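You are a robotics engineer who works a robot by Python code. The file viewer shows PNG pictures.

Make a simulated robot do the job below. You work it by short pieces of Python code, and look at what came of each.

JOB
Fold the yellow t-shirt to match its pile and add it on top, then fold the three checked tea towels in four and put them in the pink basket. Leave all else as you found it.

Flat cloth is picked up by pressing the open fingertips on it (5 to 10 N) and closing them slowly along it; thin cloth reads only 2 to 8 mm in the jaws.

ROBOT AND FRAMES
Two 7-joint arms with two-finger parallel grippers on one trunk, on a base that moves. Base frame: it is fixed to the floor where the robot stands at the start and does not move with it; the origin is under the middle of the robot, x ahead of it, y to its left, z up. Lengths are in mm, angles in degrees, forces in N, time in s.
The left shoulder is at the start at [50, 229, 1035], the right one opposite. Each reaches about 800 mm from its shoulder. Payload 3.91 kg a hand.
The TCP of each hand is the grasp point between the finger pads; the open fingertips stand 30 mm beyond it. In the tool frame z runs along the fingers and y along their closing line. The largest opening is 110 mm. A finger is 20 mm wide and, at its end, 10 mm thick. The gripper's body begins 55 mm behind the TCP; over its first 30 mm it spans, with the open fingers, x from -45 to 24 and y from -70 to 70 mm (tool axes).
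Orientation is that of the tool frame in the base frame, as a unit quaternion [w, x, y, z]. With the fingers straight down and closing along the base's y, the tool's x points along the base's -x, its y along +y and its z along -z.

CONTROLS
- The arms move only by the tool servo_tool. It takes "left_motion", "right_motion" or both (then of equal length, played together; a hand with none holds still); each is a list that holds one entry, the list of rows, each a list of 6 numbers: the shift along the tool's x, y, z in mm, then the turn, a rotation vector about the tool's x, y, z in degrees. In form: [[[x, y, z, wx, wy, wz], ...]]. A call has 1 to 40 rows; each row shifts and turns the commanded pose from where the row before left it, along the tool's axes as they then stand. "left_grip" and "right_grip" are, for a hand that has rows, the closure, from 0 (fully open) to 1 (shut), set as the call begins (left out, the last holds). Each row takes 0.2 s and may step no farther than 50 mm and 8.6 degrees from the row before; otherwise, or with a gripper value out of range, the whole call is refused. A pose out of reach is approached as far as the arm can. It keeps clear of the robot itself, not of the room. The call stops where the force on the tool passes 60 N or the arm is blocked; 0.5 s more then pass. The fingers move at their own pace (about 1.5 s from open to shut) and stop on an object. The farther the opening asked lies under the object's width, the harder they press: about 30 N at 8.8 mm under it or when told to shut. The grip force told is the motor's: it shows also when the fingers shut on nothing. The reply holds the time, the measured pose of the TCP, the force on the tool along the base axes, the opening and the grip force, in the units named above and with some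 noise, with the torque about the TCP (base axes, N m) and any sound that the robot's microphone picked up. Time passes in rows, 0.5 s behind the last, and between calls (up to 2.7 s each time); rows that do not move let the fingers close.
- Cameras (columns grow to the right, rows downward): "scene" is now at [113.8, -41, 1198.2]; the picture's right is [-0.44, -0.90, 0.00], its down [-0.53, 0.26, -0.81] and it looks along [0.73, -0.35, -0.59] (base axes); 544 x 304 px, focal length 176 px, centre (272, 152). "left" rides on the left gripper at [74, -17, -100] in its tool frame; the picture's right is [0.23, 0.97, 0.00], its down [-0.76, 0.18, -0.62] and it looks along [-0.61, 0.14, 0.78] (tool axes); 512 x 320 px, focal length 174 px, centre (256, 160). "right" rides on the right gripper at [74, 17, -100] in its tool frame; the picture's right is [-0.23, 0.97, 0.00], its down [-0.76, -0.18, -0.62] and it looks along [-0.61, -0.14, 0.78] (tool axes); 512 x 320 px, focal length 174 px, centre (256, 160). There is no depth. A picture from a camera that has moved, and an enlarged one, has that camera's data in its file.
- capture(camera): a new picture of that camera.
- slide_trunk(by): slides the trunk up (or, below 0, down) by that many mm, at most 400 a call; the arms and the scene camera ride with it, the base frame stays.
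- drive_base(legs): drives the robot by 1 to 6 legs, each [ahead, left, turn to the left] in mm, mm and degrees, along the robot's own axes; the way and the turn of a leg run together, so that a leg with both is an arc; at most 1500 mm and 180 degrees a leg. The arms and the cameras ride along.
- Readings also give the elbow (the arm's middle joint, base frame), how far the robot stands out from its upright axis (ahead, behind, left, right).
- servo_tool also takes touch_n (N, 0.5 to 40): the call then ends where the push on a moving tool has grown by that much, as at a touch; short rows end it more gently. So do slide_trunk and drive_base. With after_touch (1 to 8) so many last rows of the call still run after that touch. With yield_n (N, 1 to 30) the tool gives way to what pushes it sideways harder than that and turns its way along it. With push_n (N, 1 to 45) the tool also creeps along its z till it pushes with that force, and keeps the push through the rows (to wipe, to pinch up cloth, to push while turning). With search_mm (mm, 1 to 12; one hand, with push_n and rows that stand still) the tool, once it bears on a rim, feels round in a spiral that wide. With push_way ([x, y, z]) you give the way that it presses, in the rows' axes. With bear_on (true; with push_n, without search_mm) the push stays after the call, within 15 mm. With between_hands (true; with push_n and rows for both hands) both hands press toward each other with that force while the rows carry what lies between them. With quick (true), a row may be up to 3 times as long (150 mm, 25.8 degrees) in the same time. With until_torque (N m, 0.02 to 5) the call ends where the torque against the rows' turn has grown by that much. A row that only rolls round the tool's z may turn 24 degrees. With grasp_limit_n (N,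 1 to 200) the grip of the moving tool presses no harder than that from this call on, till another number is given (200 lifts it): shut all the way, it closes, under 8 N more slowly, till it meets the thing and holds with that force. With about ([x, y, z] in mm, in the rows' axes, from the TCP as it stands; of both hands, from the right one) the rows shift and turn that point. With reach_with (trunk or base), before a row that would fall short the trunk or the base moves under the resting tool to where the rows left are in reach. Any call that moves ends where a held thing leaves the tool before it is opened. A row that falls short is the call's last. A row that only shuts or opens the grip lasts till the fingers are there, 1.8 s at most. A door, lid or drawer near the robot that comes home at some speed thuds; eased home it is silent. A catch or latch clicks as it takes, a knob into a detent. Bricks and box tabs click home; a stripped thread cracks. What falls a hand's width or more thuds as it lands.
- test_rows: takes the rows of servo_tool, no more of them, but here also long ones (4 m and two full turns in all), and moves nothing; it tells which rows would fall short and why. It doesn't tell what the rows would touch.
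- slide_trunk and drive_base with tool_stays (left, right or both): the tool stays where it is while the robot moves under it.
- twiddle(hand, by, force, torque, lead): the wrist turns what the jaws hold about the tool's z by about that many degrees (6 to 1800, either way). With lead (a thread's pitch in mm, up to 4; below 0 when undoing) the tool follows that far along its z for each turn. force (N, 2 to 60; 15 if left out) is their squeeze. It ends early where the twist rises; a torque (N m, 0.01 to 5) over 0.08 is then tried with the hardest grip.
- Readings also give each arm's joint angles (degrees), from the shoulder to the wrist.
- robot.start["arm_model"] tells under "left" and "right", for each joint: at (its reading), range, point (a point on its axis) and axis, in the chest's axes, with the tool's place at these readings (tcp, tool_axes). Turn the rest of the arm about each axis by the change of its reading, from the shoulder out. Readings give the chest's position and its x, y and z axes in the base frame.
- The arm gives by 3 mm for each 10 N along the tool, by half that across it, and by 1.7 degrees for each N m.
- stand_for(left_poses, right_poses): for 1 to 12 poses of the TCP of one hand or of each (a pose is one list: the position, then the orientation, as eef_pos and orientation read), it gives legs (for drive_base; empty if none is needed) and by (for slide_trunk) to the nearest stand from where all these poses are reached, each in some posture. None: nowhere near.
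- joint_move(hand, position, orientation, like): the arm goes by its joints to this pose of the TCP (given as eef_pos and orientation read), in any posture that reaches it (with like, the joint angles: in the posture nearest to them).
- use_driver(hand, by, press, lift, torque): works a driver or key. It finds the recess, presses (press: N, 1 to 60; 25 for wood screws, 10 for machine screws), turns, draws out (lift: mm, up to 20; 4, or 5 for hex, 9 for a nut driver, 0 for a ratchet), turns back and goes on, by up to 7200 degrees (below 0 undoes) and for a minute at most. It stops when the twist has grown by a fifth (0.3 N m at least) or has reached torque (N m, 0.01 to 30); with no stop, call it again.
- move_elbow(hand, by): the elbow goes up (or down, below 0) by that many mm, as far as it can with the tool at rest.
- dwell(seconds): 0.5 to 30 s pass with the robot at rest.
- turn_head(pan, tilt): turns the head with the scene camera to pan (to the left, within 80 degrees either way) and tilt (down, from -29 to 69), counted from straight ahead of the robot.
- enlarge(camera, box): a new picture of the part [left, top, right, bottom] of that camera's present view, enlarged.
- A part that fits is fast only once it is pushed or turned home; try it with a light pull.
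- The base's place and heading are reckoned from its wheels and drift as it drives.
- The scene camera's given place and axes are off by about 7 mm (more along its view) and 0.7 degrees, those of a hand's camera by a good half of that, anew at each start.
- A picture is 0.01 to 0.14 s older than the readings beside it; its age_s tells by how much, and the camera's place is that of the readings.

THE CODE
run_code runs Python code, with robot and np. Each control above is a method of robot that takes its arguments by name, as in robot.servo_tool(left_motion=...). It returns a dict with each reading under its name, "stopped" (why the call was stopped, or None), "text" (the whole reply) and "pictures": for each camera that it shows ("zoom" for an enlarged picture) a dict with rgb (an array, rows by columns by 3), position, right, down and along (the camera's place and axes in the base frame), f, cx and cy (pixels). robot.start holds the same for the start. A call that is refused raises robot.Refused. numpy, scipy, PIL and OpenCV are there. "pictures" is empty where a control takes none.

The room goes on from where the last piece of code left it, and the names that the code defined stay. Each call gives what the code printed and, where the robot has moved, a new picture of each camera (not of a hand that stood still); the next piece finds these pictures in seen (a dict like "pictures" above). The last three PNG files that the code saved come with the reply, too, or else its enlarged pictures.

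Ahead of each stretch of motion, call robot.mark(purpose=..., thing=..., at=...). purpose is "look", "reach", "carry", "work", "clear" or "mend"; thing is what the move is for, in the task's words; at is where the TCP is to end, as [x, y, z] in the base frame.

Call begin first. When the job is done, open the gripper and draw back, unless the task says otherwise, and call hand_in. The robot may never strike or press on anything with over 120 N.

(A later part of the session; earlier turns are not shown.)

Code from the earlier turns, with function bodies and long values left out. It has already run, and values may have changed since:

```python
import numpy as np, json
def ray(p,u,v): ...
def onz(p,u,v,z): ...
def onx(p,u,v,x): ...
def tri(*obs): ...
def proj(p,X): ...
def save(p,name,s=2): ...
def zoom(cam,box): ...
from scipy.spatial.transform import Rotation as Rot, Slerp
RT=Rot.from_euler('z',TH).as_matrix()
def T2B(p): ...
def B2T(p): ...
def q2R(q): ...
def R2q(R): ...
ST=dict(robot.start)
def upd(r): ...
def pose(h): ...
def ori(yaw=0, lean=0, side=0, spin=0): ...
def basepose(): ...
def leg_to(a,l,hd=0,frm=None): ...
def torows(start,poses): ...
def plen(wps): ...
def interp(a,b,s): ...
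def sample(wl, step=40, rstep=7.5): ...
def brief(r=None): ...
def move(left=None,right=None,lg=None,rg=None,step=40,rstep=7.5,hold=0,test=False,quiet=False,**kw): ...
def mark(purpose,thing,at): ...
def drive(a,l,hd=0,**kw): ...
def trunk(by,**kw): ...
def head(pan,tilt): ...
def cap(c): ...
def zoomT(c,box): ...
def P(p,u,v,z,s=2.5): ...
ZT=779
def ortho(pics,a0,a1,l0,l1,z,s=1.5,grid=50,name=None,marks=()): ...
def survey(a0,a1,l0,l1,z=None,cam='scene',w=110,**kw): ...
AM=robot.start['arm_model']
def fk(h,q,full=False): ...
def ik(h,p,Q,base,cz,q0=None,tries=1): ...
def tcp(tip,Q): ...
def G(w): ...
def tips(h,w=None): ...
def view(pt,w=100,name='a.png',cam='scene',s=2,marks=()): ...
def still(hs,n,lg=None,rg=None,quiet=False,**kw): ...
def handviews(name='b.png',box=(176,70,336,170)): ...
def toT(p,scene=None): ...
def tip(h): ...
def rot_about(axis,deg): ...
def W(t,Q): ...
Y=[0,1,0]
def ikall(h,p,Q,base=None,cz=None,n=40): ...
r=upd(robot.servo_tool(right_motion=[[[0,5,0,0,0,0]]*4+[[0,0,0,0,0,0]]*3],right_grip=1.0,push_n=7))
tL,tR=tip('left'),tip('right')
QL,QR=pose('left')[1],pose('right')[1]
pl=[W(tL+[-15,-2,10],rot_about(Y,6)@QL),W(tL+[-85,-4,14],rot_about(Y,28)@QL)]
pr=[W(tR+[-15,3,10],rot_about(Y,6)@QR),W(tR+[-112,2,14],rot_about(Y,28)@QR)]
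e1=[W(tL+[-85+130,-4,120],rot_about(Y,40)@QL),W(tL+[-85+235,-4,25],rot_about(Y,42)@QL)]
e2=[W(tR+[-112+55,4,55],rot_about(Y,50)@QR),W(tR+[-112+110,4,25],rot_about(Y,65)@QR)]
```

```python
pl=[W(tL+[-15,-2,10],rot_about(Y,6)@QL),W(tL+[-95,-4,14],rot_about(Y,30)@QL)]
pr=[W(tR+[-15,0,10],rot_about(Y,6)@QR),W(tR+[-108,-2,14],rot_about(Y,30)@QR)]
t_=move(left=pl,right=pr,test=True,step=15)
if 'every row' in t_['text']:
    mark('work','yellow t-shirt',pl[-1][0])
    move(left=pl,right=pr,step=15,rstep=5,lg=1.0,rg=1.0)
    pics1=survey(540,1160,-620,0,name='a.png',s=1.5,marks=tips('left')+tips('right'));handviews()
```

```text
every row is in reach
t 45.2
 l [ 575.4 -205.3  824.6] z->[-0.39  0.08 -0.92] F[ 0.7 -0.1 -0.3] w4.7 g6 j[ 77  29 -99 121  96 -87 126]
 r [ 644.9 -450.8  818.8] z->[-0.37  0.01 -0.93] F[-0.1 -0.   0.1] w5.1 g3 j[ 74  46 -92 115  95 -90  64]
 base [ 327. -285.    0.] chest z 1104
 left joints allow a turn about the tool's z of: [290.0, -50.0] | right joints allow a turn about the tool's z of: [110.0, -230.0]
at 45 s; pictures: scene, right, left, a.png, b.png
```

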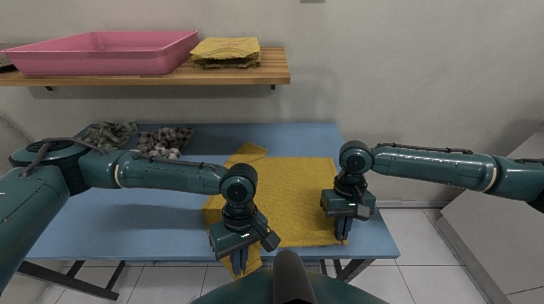

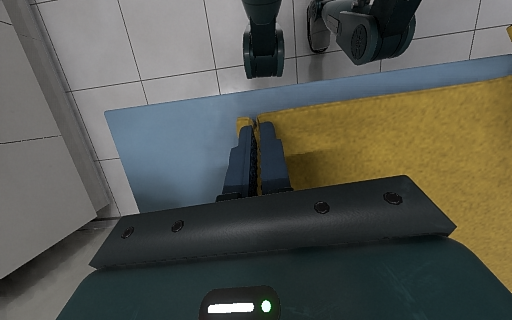

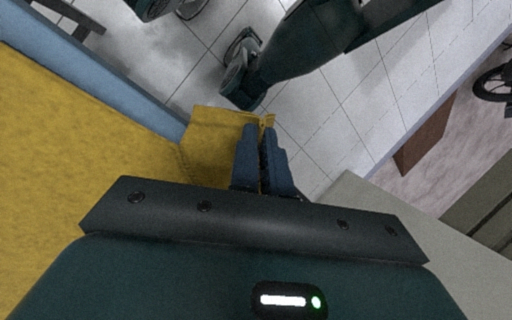

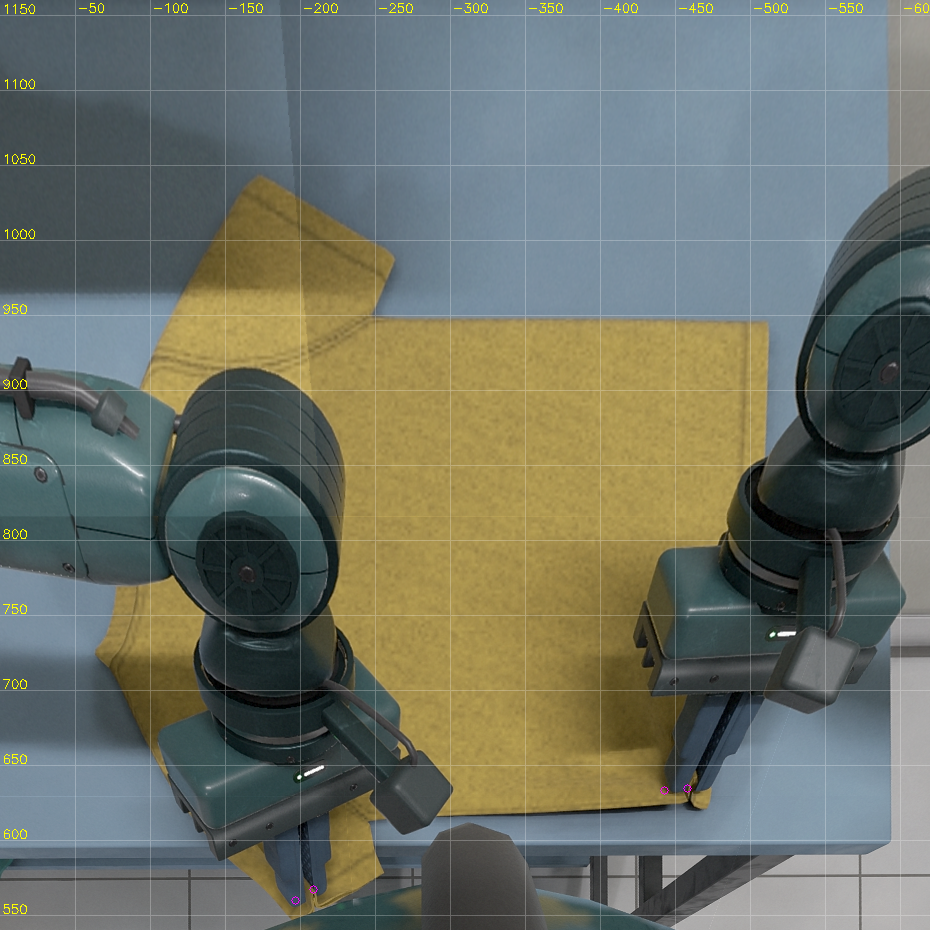

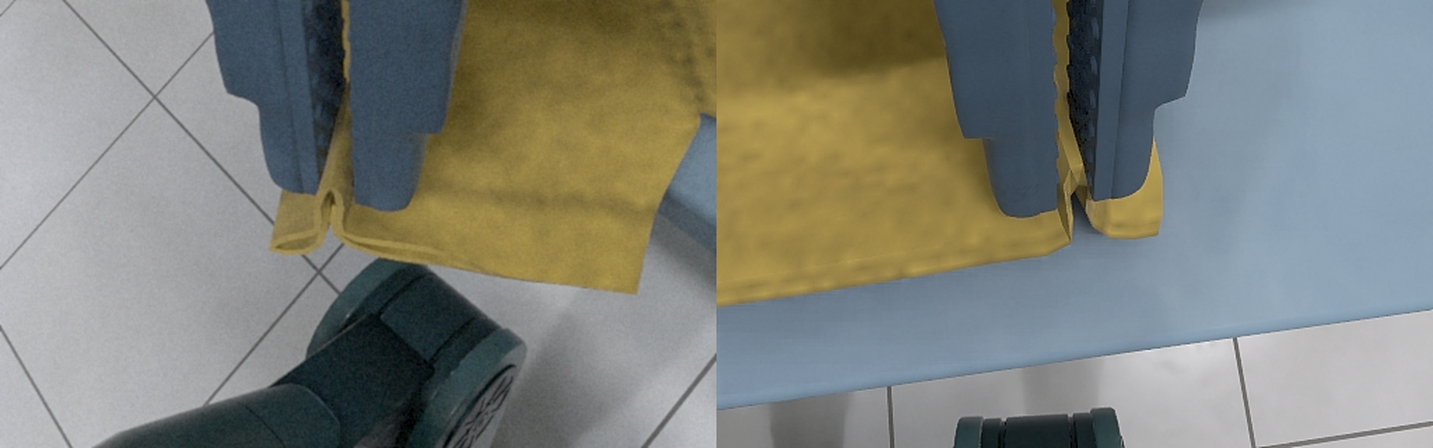

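```python
def arc(t0,t1,hmax,Qs,n=10,s0=0,s1=1):
    # half-ellipse from t0 to t1, orientations blended through the list Qs
    t0=np.array(t0,float);t1=np.array(t1,float);sl=Slerp(np.linspace(0,1,len(Qs)),Rot.from_matrix(np.array(Qs)));out=[]
    for s in np.linspace(s0,s1,n+1)[1:]:
        f=0.6*(1-np.cos(np.pi*s))/2+0.4*s
        p=t0+(t1-t0)*f;p[2]+=hmax*np.sin(np.pi*s)
        out.append(W(p,sl(s).as_matrix()))
    return out
tL,tR=tip('left'),tip('right');QL,QR=pose('left')[1],pose('right')[1];print(tL,tR)
aL=arc(tL,[802,-203,812],88,[QL,ori(5,-42),ori(-25,-35)]);aR=arc(tR,[738,-450,803],36,[QR,ori(2,-45),ori(0,-58)])
t_=move(left=aL,right=aR,test=True,step=20)
if 'every row' in t_['text']:
    mark('work','yellow t-shirt',aL[-1][0])
    move(left=aL,right=aR,step=20,rstep=6,hold=1)
    pics1=survey(540,1160,-620,0,name='a.png',s=1.5,marks=tips('left')+tips('right'));handviews(box=(130,30,400,198))
```

```text
[ 563.57506345 -202.93687945  797.13837863] [ 633.64807006 -450.51707667  790.98851647]
every row is in reach
t 49.0
 l [ 817.4 -208.8  835.9] z->[-0.52  0.25 -0.82] F[ 0.2 -0.4 -0.7] w4.7 g6 j[  85    0 -108   42  110 -108   17]
 r [ 763.5 -450.4  819.3] z->[-0.85  0.   -0.53] F[-0.6  0.1  0.4] w5.1 g3 j[  81   13 -117   44  133 -115   29]
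 base [ 327. -285.    0.] chest z 1105
 left joints allow a turn about the tool's z of: [190.0, -160.0] | right joints allow a turn about the tool's z of: [150.0, -200.0]
at 49 s; pictures: scene, right, left, a.png, b.png
```

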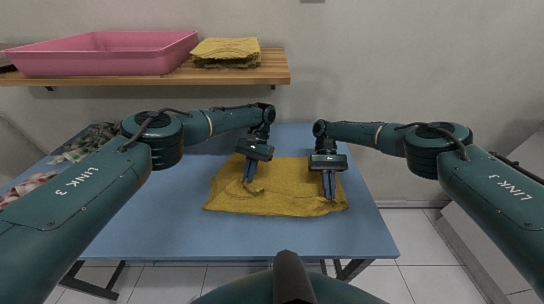

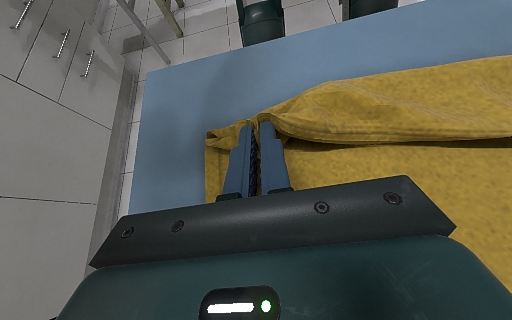

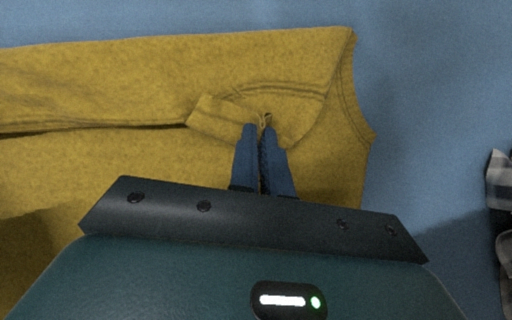

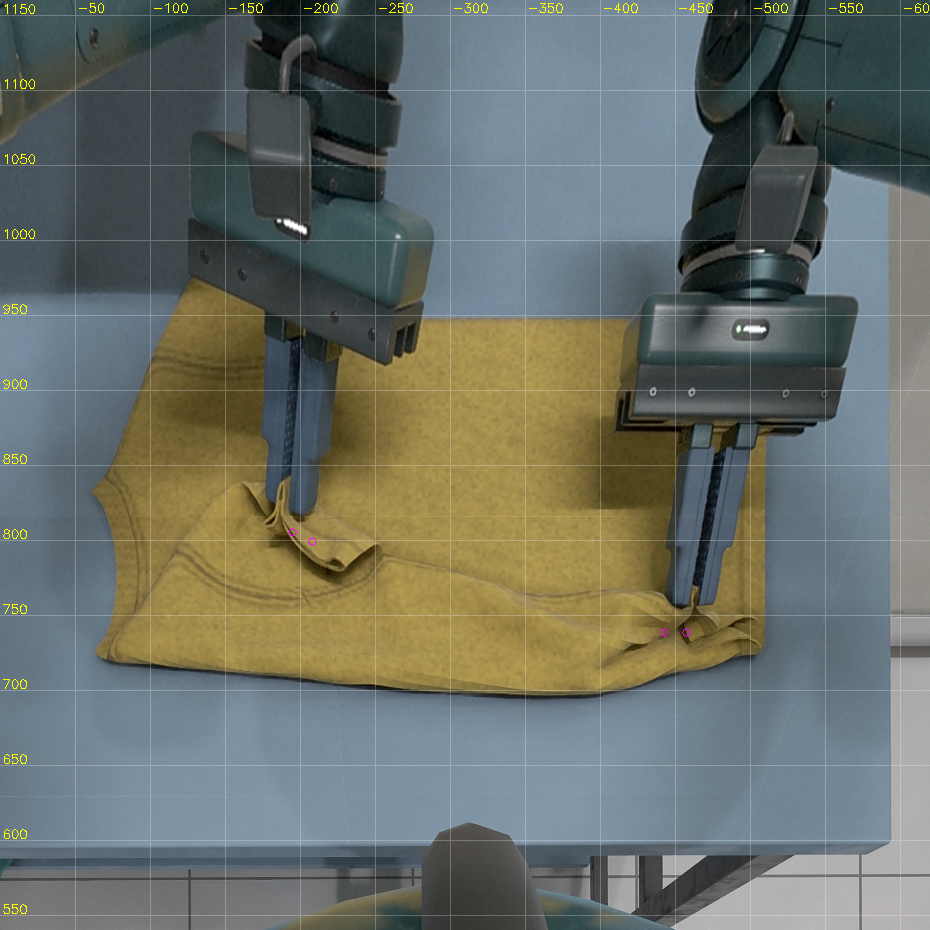

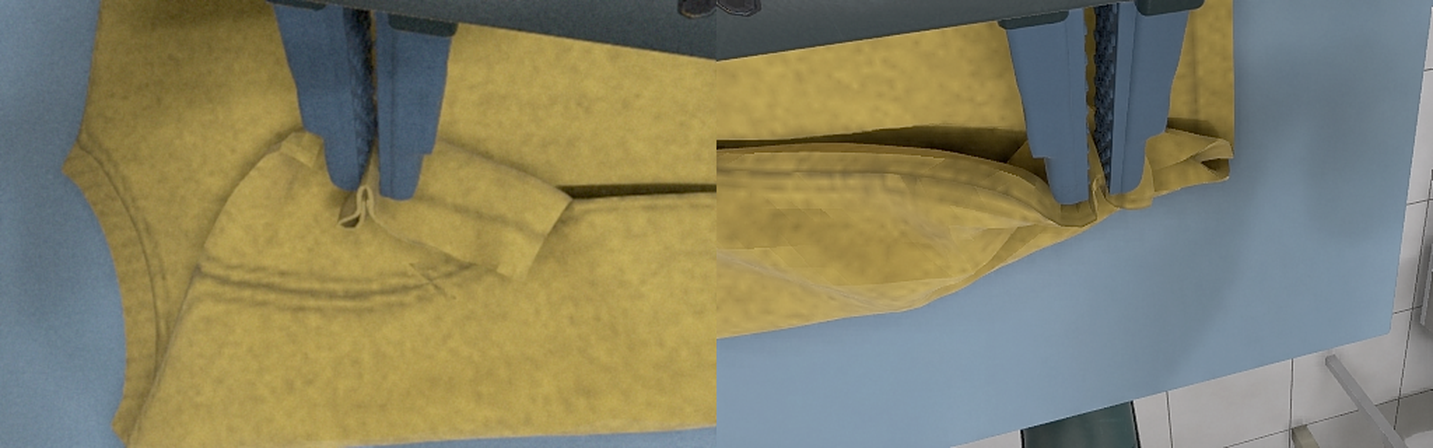

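```python
QL,QR=pose('left')[1],pose('right')[1]
QL2=ori(-22,-42)
aL=[W([775,-198,842],QL),W([738,-194,850],QL2),W([755,-192,828],QL2),W([766,-192,810],QL2)]
aR=[W([720,-454,817],QR),W([694,-460,822],QR),W([702,-462,810],QR),W([709,-463,801],QR)]
t_=move(left=aL,right=aR,test=True,step=15)
if 'every row' in t_['text']:
    mark('work','yellow t-shirt',aL[-1][0])
    move(left=aL,right=aR,step=15,rstep=6,hold=1)
    pics1=survey(600,1000,-560,-20,name='a.png',s=2,marks=tips('left')+tips('right'));handviews(box=(130,30,400,198))
```

```text
every row is in reach
t 51.5
 l [ 785.1 -199.1  832.3] z->[-0.63  0.24 -0.74] F[ 0.3 -0.5 -0.7] w4.7 g6 j[  84    3 -111   48  117 -110   23]
 r [ 733.9 -462.6  816.8] z->[-0.85  0.01 -0.53] F[-0.5  0.4  1.1] w5.1 g4 j[  82   20 -116   58  132 -110   34]
 base [ 327. -285.    0.] chest z 1106
 left joints allow a turn about the tool's z of: [190.0, -160.0] | right joints allow a turn about the tool's z of: [150.0, -210.0]
at 52 s; pictures: scene, right, left, a.png, b.png
```

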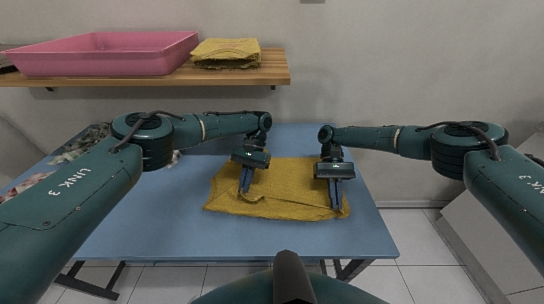

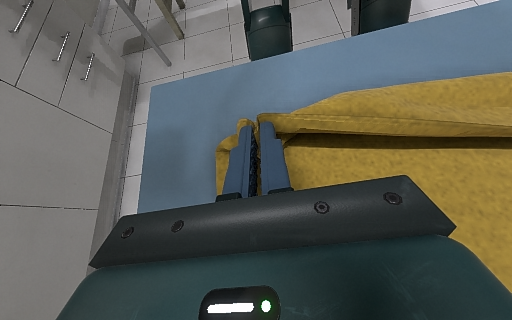

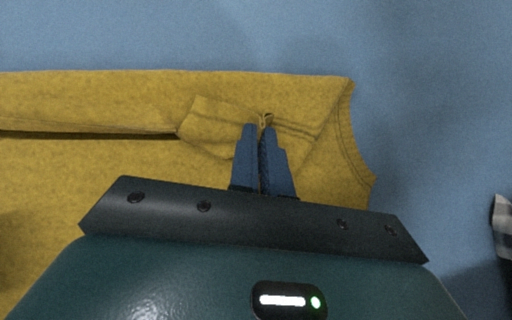

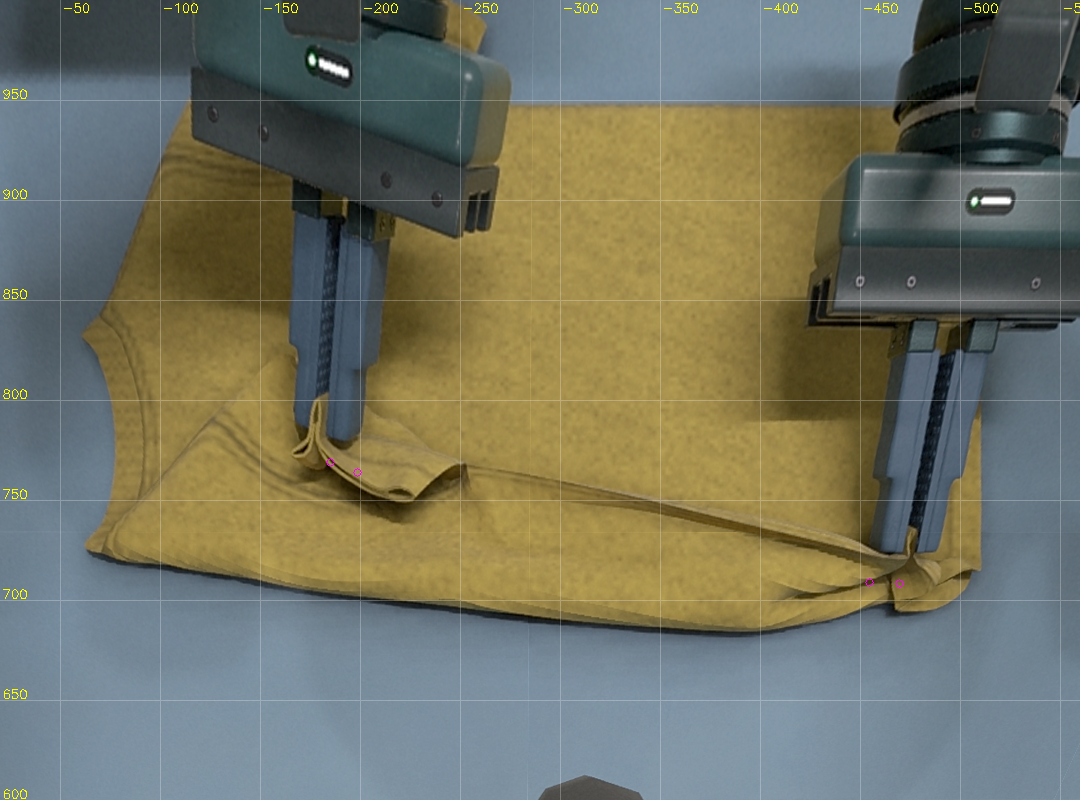

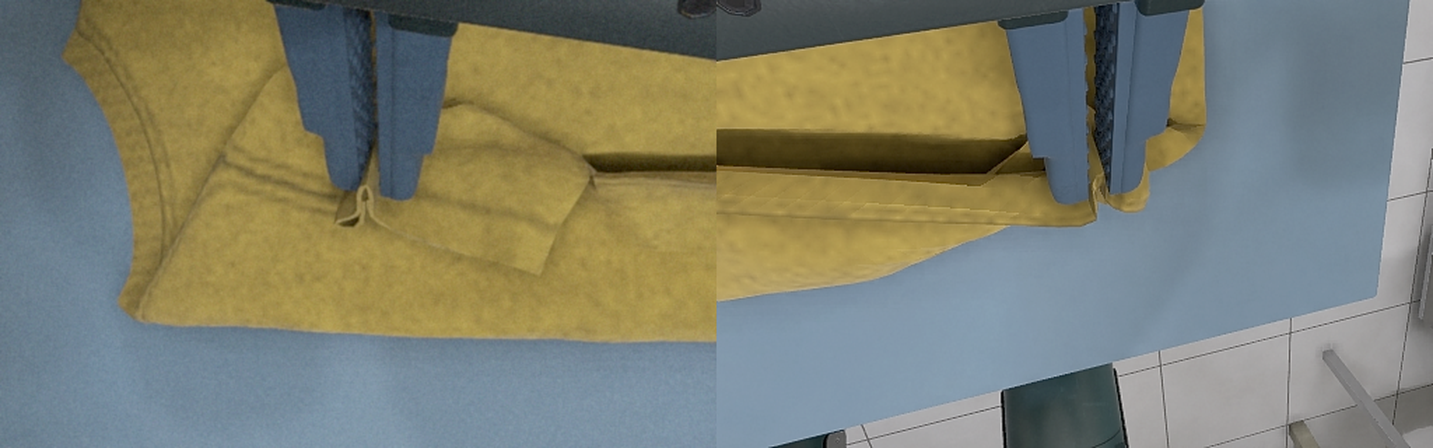

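```python
QL,QR=pose('left')[1],pose('right')[1]
QLo=rot_about(Y,30)@ori(35,8)
aL=[W([740,-198,850],ori(-10,-42)),W([690,-200,880],ori(8,-40)),W([630,-202,865],ori(22,-32)),W([585,-202,828],QLo),W([572,-202,808],QLo)]
aR=[W([697,-458,815],ori(0,-50)),W([680,-455,826],ori(0,-38)),W([658,-453,818],ori(1,-24)),W([642,-452,802],ori(2,-10)),W([635,-452,787],ori(2,2))]
t_=move(left=aL,right=aR,test=True,step=25)
if 'every row' in t_['text']:
    mark('mend','yellow t-shirt',aR[-1][0])
    move(left=aL,right=aR,step=25,rstep=7,quiet=True)
    still(['right'],2,push_n=3,quiet=True)
    r=upd(robot.servo_tool(right_motion=[[[0,-6,0,0,0,0]]*3+[[0,0,0,0,0,0]]*1],right_grip=G(44),push_n=3));brief(r)
    Q=ori(88,0)
    move(right=[W(tip('right')+[0,0,22],ori(2,2)),W([635,-490,812],Q)],rg=G(44),rstep=8.4)
    pics1=survey(560,1000,-560,-20,name='a.png',s=2,marks=tips('left')+tips('right'))
    ortho([zoomT('right',[130,20,400,188])],570,740,-570,-380,ZT+2,name='c.png',s=3.5,grid=20,marks=tips('right'));
```

```text
every row is in reach
t 56.7
 l [ 583.8 -204.1  834.6] z->[-0.39  0.09 -0.92] F[ 0.5 -0.5 -0.2] w4.7 g7 j[ 100   23 -120  120  111  -68  120]
 r [ 634.6 -471.4  814.7] z->[ 0.04  0.   -1.  ] F[-0.2  0.   0.2] w43.9 g0 j[ 102   49 -128  135   73  -64   85]
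 base [ 327. -285.    0.] chest z 1104
 right joints allow a turn about the tool's z of: [90.0, -260.0]
t 59.4
 l [ 583.9 -204.1  834.6] z->[-0.39  0.09 -0.92] F[ 0.4 -0.4 -0.4] w4.7 g6 j[ 100   23 -120  120  111  -68  120]
 r [ 635.3 -489.   842.3] z->[-0. -0. -1.] F[-0.2  0.7  0.2] w43.9 g0 j[ 105   55 -124  135   81  -69   -9]
 base [ 327. -285.    0.] chest z 1104
 right joints allow a turn about the tool's z of: [180.0, -160.0]
at 59 s; pictures: scene, right, left, a.png, c.png
```

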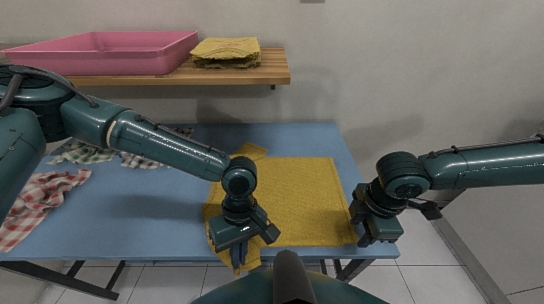

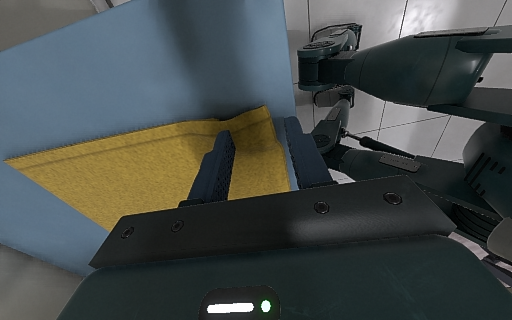

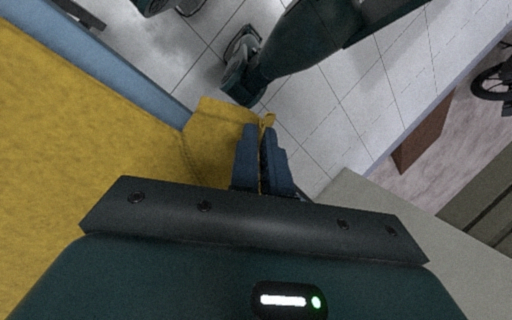

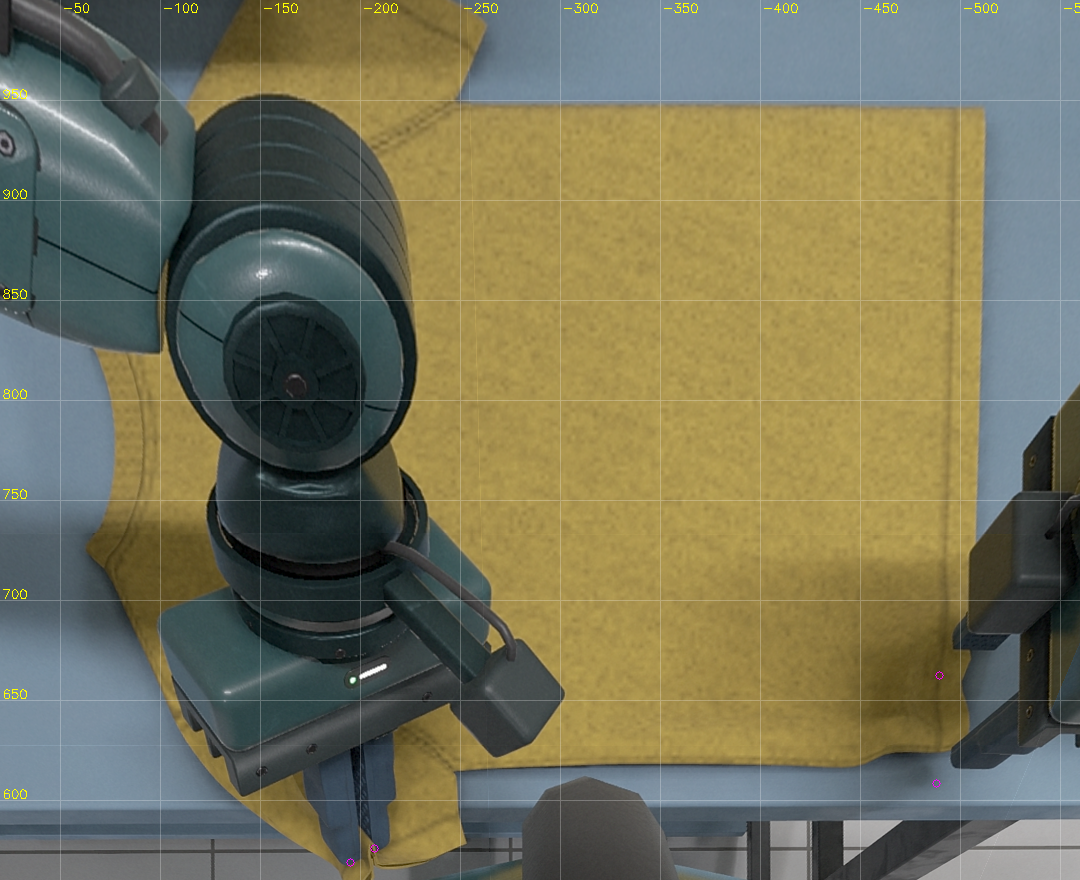

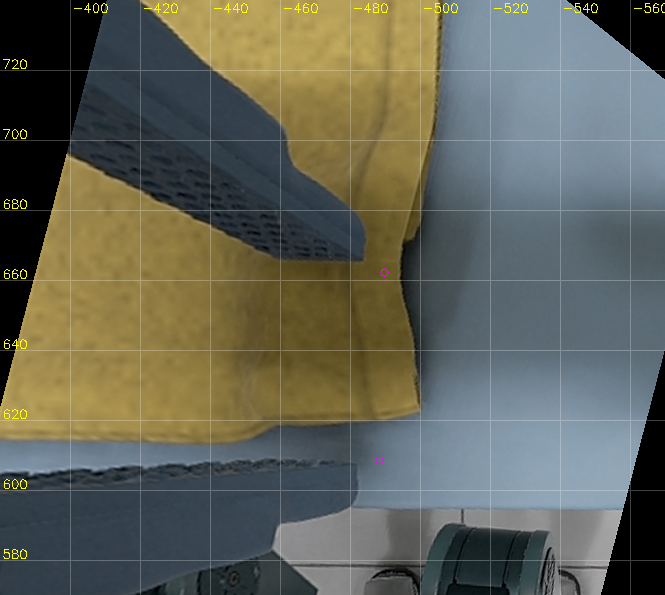

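```python
Q=ori(90,0)
mark('reach','yellow t-shirt',tcp([640,-485,782],Q))
move(right=[W([640,-485,ZT+9],Q)],rg=G(28),step=8,quiet=True)
still(['right'],5,push_n=7,quiet=True)
r=upd(robot.servo_tool(right_motion=[[[0,-3,0,0,0,0]]*3+[[0,0,0,0,0,0]]*3],right_grip=1.0,push_n=7));brief(r)
handviews()
```

```text
t 63.4
 l [ 583.6 -204.1  834.6] z->[-0.39  0.09 -0.92] F[ 0.5 -0.6 -0.3] w4.7 g6 j[ 100   23 -120  120  111  -68  120]
 r [ 647.9 -484.8  809.8] z->[ 0.   -0.01 -1.  ] F[-2.1 -1.1  6.5] w2.9 g8 j[ 100   51 -125  131   76  -66   -9]
 base [ 327. -285.    0.] chest z 1104
 right joints allow a turn about the tool's z of: [180.0, -160.0]
at 63 s; pictures: scene, right, b.png
```

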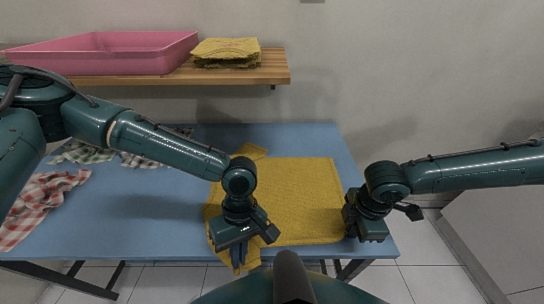

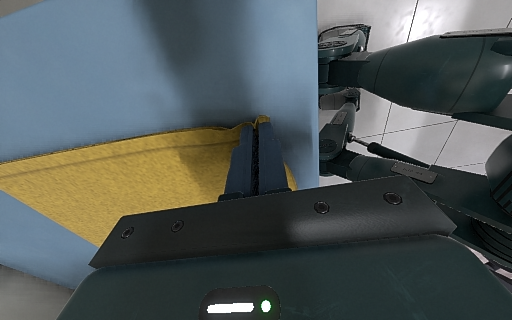

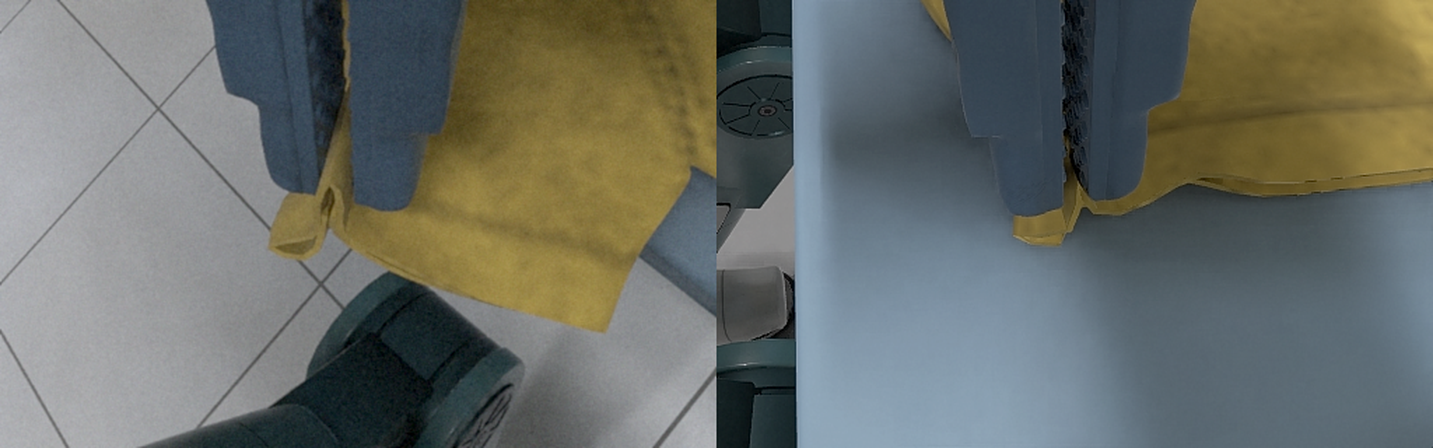

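```python
def tilt(Q,deg): return rot_about(Y,deg)@Q   # >0: fingers point back toward me
Q=ori(90,0)
aL=[W([615,-197,846],ori(22,-34)),W([650,-190,882],ori(8,-38)),W([675,-186,884],ori(-2,-40)),W([715,-181,850],ori(-14,-42)),W([757,-177,809],ori(-25,-42))]
aR=[W([664,-485,800],tilt(Q,8)),W([681,-485,817],tilt(Q,16)),W([695,-485,819],tilt(Q,24)),W([713,-485,806],tilt(Q,32)),W([731,-485,791],tilt(Q,38))]
t_=move(left=aL,right=aR,test=True,step=20)
if 'every row' in t_['text']:
    mark('work','yellow t-shirt',aL[-1][0])
    move(left=aL,right=aR,step=20,rstep=6,hold=1)
    pics1=survey(600,1000,-560,-20,name='a.png',s=2,marks=tips('left')+tips('right'));handviews(box=(130,30,400,198))
```

```text
every row is in reach
t 67.0
 l [ 775.7 -186.1  831.2] z->[-0.61  0.28 -0.74] F[ 0.2 -0.7 -0.7] w4.5 g6 j[  86    6 -111   55  115 -109   23]
 r [ 750.7 -485.   812.2] z->[-0.62 -0.   -0.79] F[-0.4  0.1  0.4] w2.9 g8 j[  89   30 -117   74  122  -94  -53]
 base [ 327. -285.    0.] chest z 1104
 left joints allow a turn about the tool's z of: [190.0, -160.0] | right joints allow a turn about the tool's z of: [230.0, -120.0]
at 67 s; pictures: scene, right, left, a.png, b.png
```

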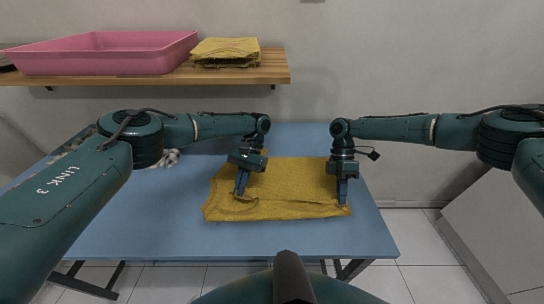

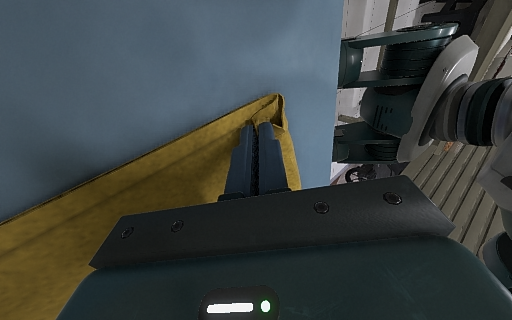

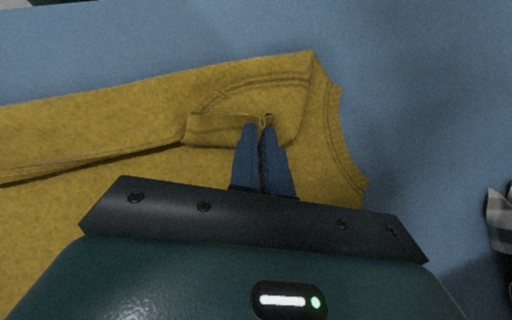

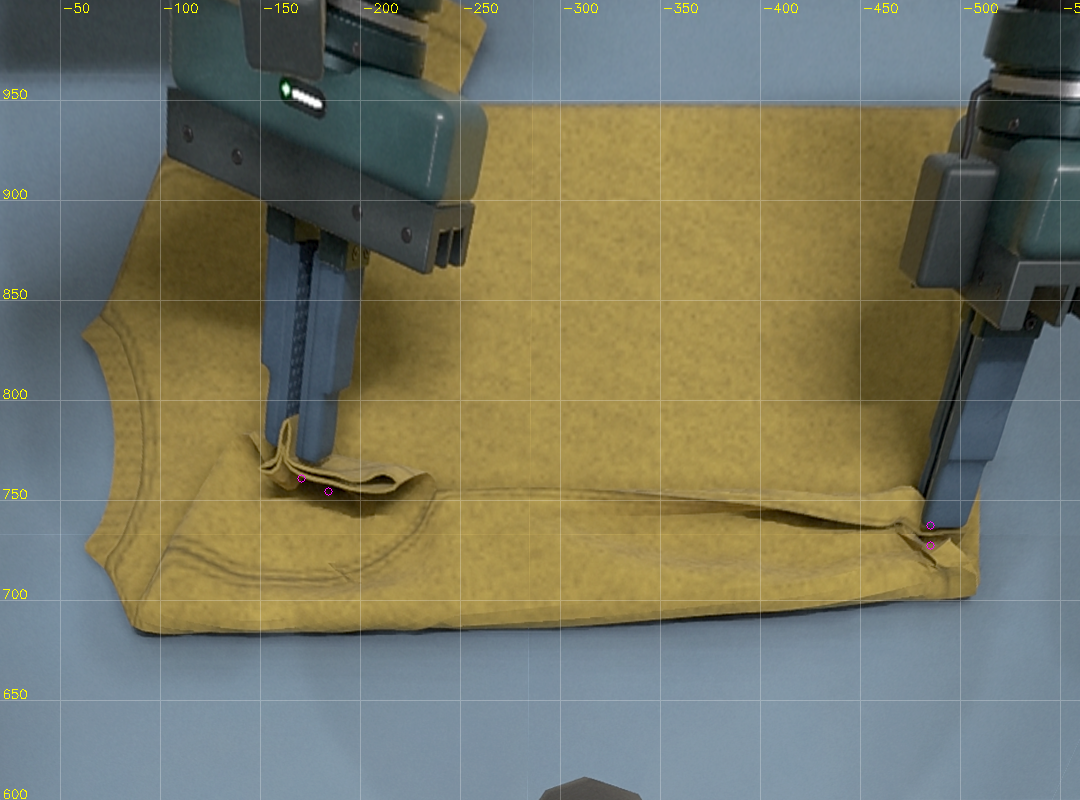

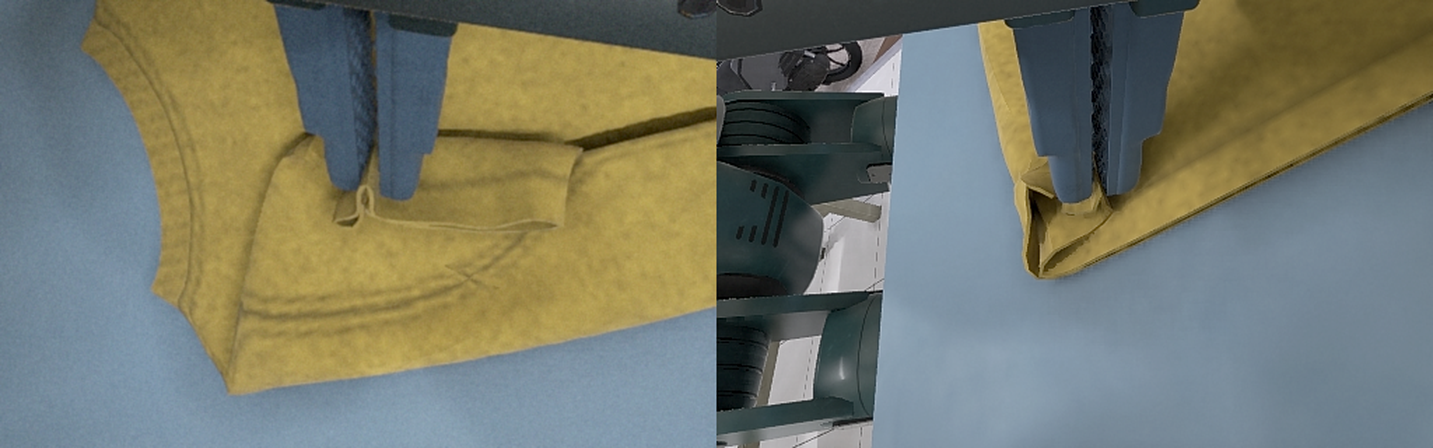

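```python
QL,QR=pose('left')[1],pose('right')[1];tL,tR=tip('left'),tip('right')
mark('clear','yellow t-shirt',[830,-170,880])
move(left=[W(tL+[14,-3,-3],QL)],right=[W(tR+[0,0,0.5],QR)],step=8,quiet=True)
tL=tip('left')
move(left=[W(tL+[6,-2,2],QL),W(tL+[22,-8,8],QL)],right=[W(tR+[8,0,2],QR),W(tR+[28,0,6],QR)],lg=G(30),rg=G(28),step=6,quiet=True)
move(left=[W([810,-180,850],ori(-20,-20)),W([880,-160,870],ori(-25,15))],right=[W([790,-488,830],tilt(Q,20)),W([880,-495,860],ori(90,0))],step=35)
pics1=survey(600,1100,-560,-20,name='a.png',s=1.8,marks=tips('left')+tips('right'))
```

```text
t 72.0 STOPPED: stopped in row 7 (left hand): the arm was blocked (hand on something outside); the commanded pose is now the measured one
 l [ 838.2 -167.9  881.3] z->[ 0.01 -0.01 -1.  ] F[-0.3 -0.2  0. ] w29.6 g0 j[  98   28 -108   87   98  -76   34]
 r [ 838.6 -491.7  874.5] z->[-0.18 -0.   -0.98] F[-0.2  0.   0.3] w27.9 g0 j[ 100   33 -114   78  109  -81  -50]
 base [ 327.2 -285.1   -0.1] chest z 1106
 left joints allow a turn about the tool's z of: [200.0, -140.0] | right joints allow a turn about the tool's z of: [230.0, -120.0] | the left wrist leant on something, up to 48 N | hardest press of base, trunk or arm so far: 36 N | stops so far: 1 | stopped in row 7 (left hand): the arm was blocked (hand on something outside); the commanded pose is now the measured one
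at 72 s; hardest press of base, trunk or arm so far: 36 N; pictures: scene, right, left, a.png
```

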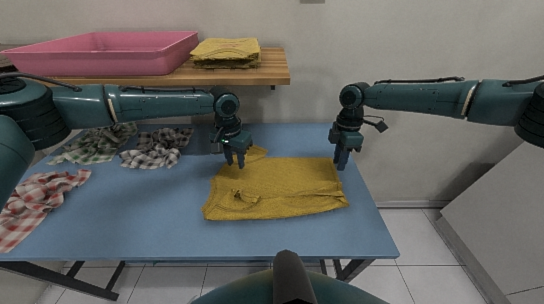

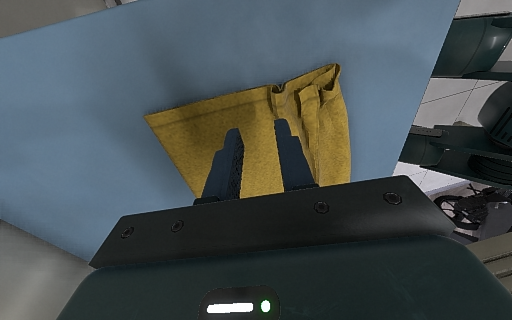

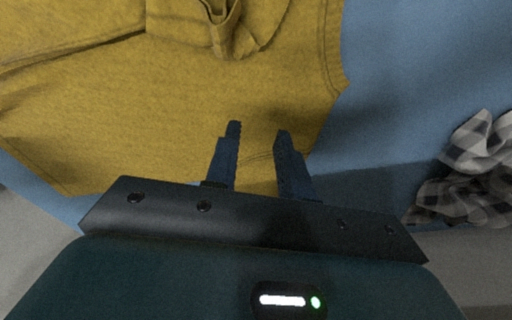

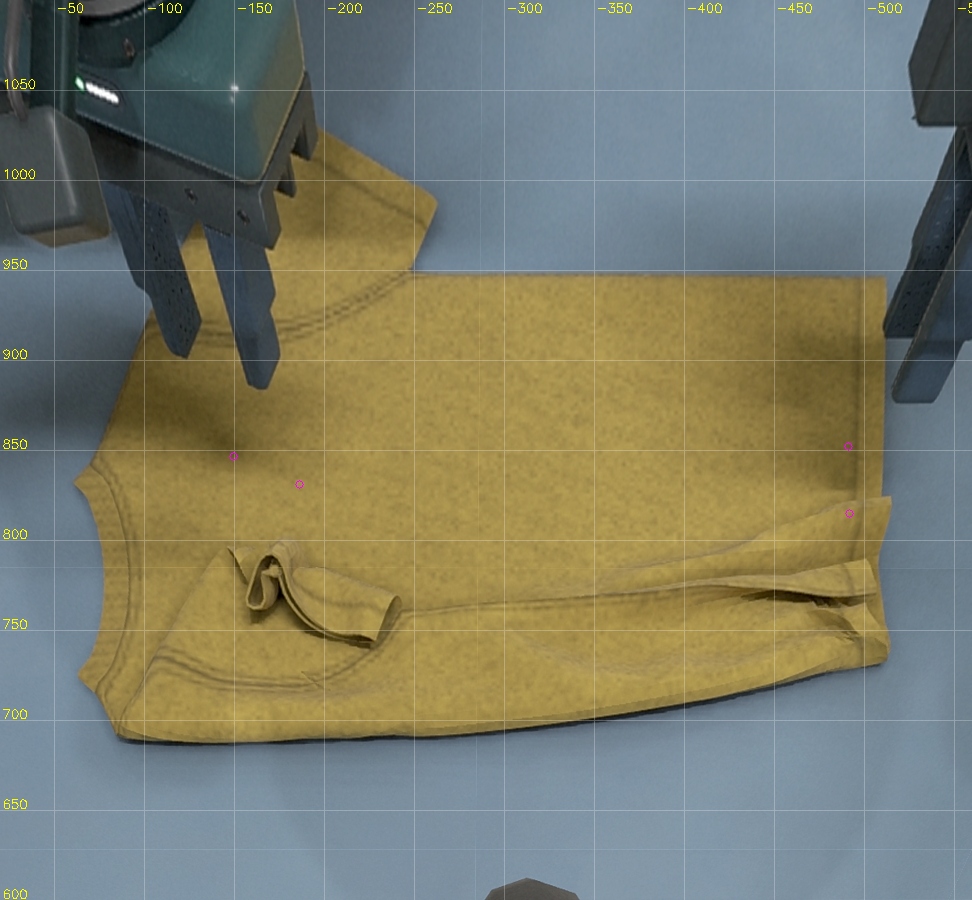

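```python
z=zoomT('right',[230,45,390,145]);save((255*(np.asarray(z['rgb'])/255.)**0.7),'b.png',2.2)
z=view([770,-450,785],w=90,name='a.png');z=view([1000,-100,1130],w=130,name='c.png')
```

```text
at 72 s; hardest press of base, trunk or arm so far: 36 N; pictures: b.png, a.png, c.png
```

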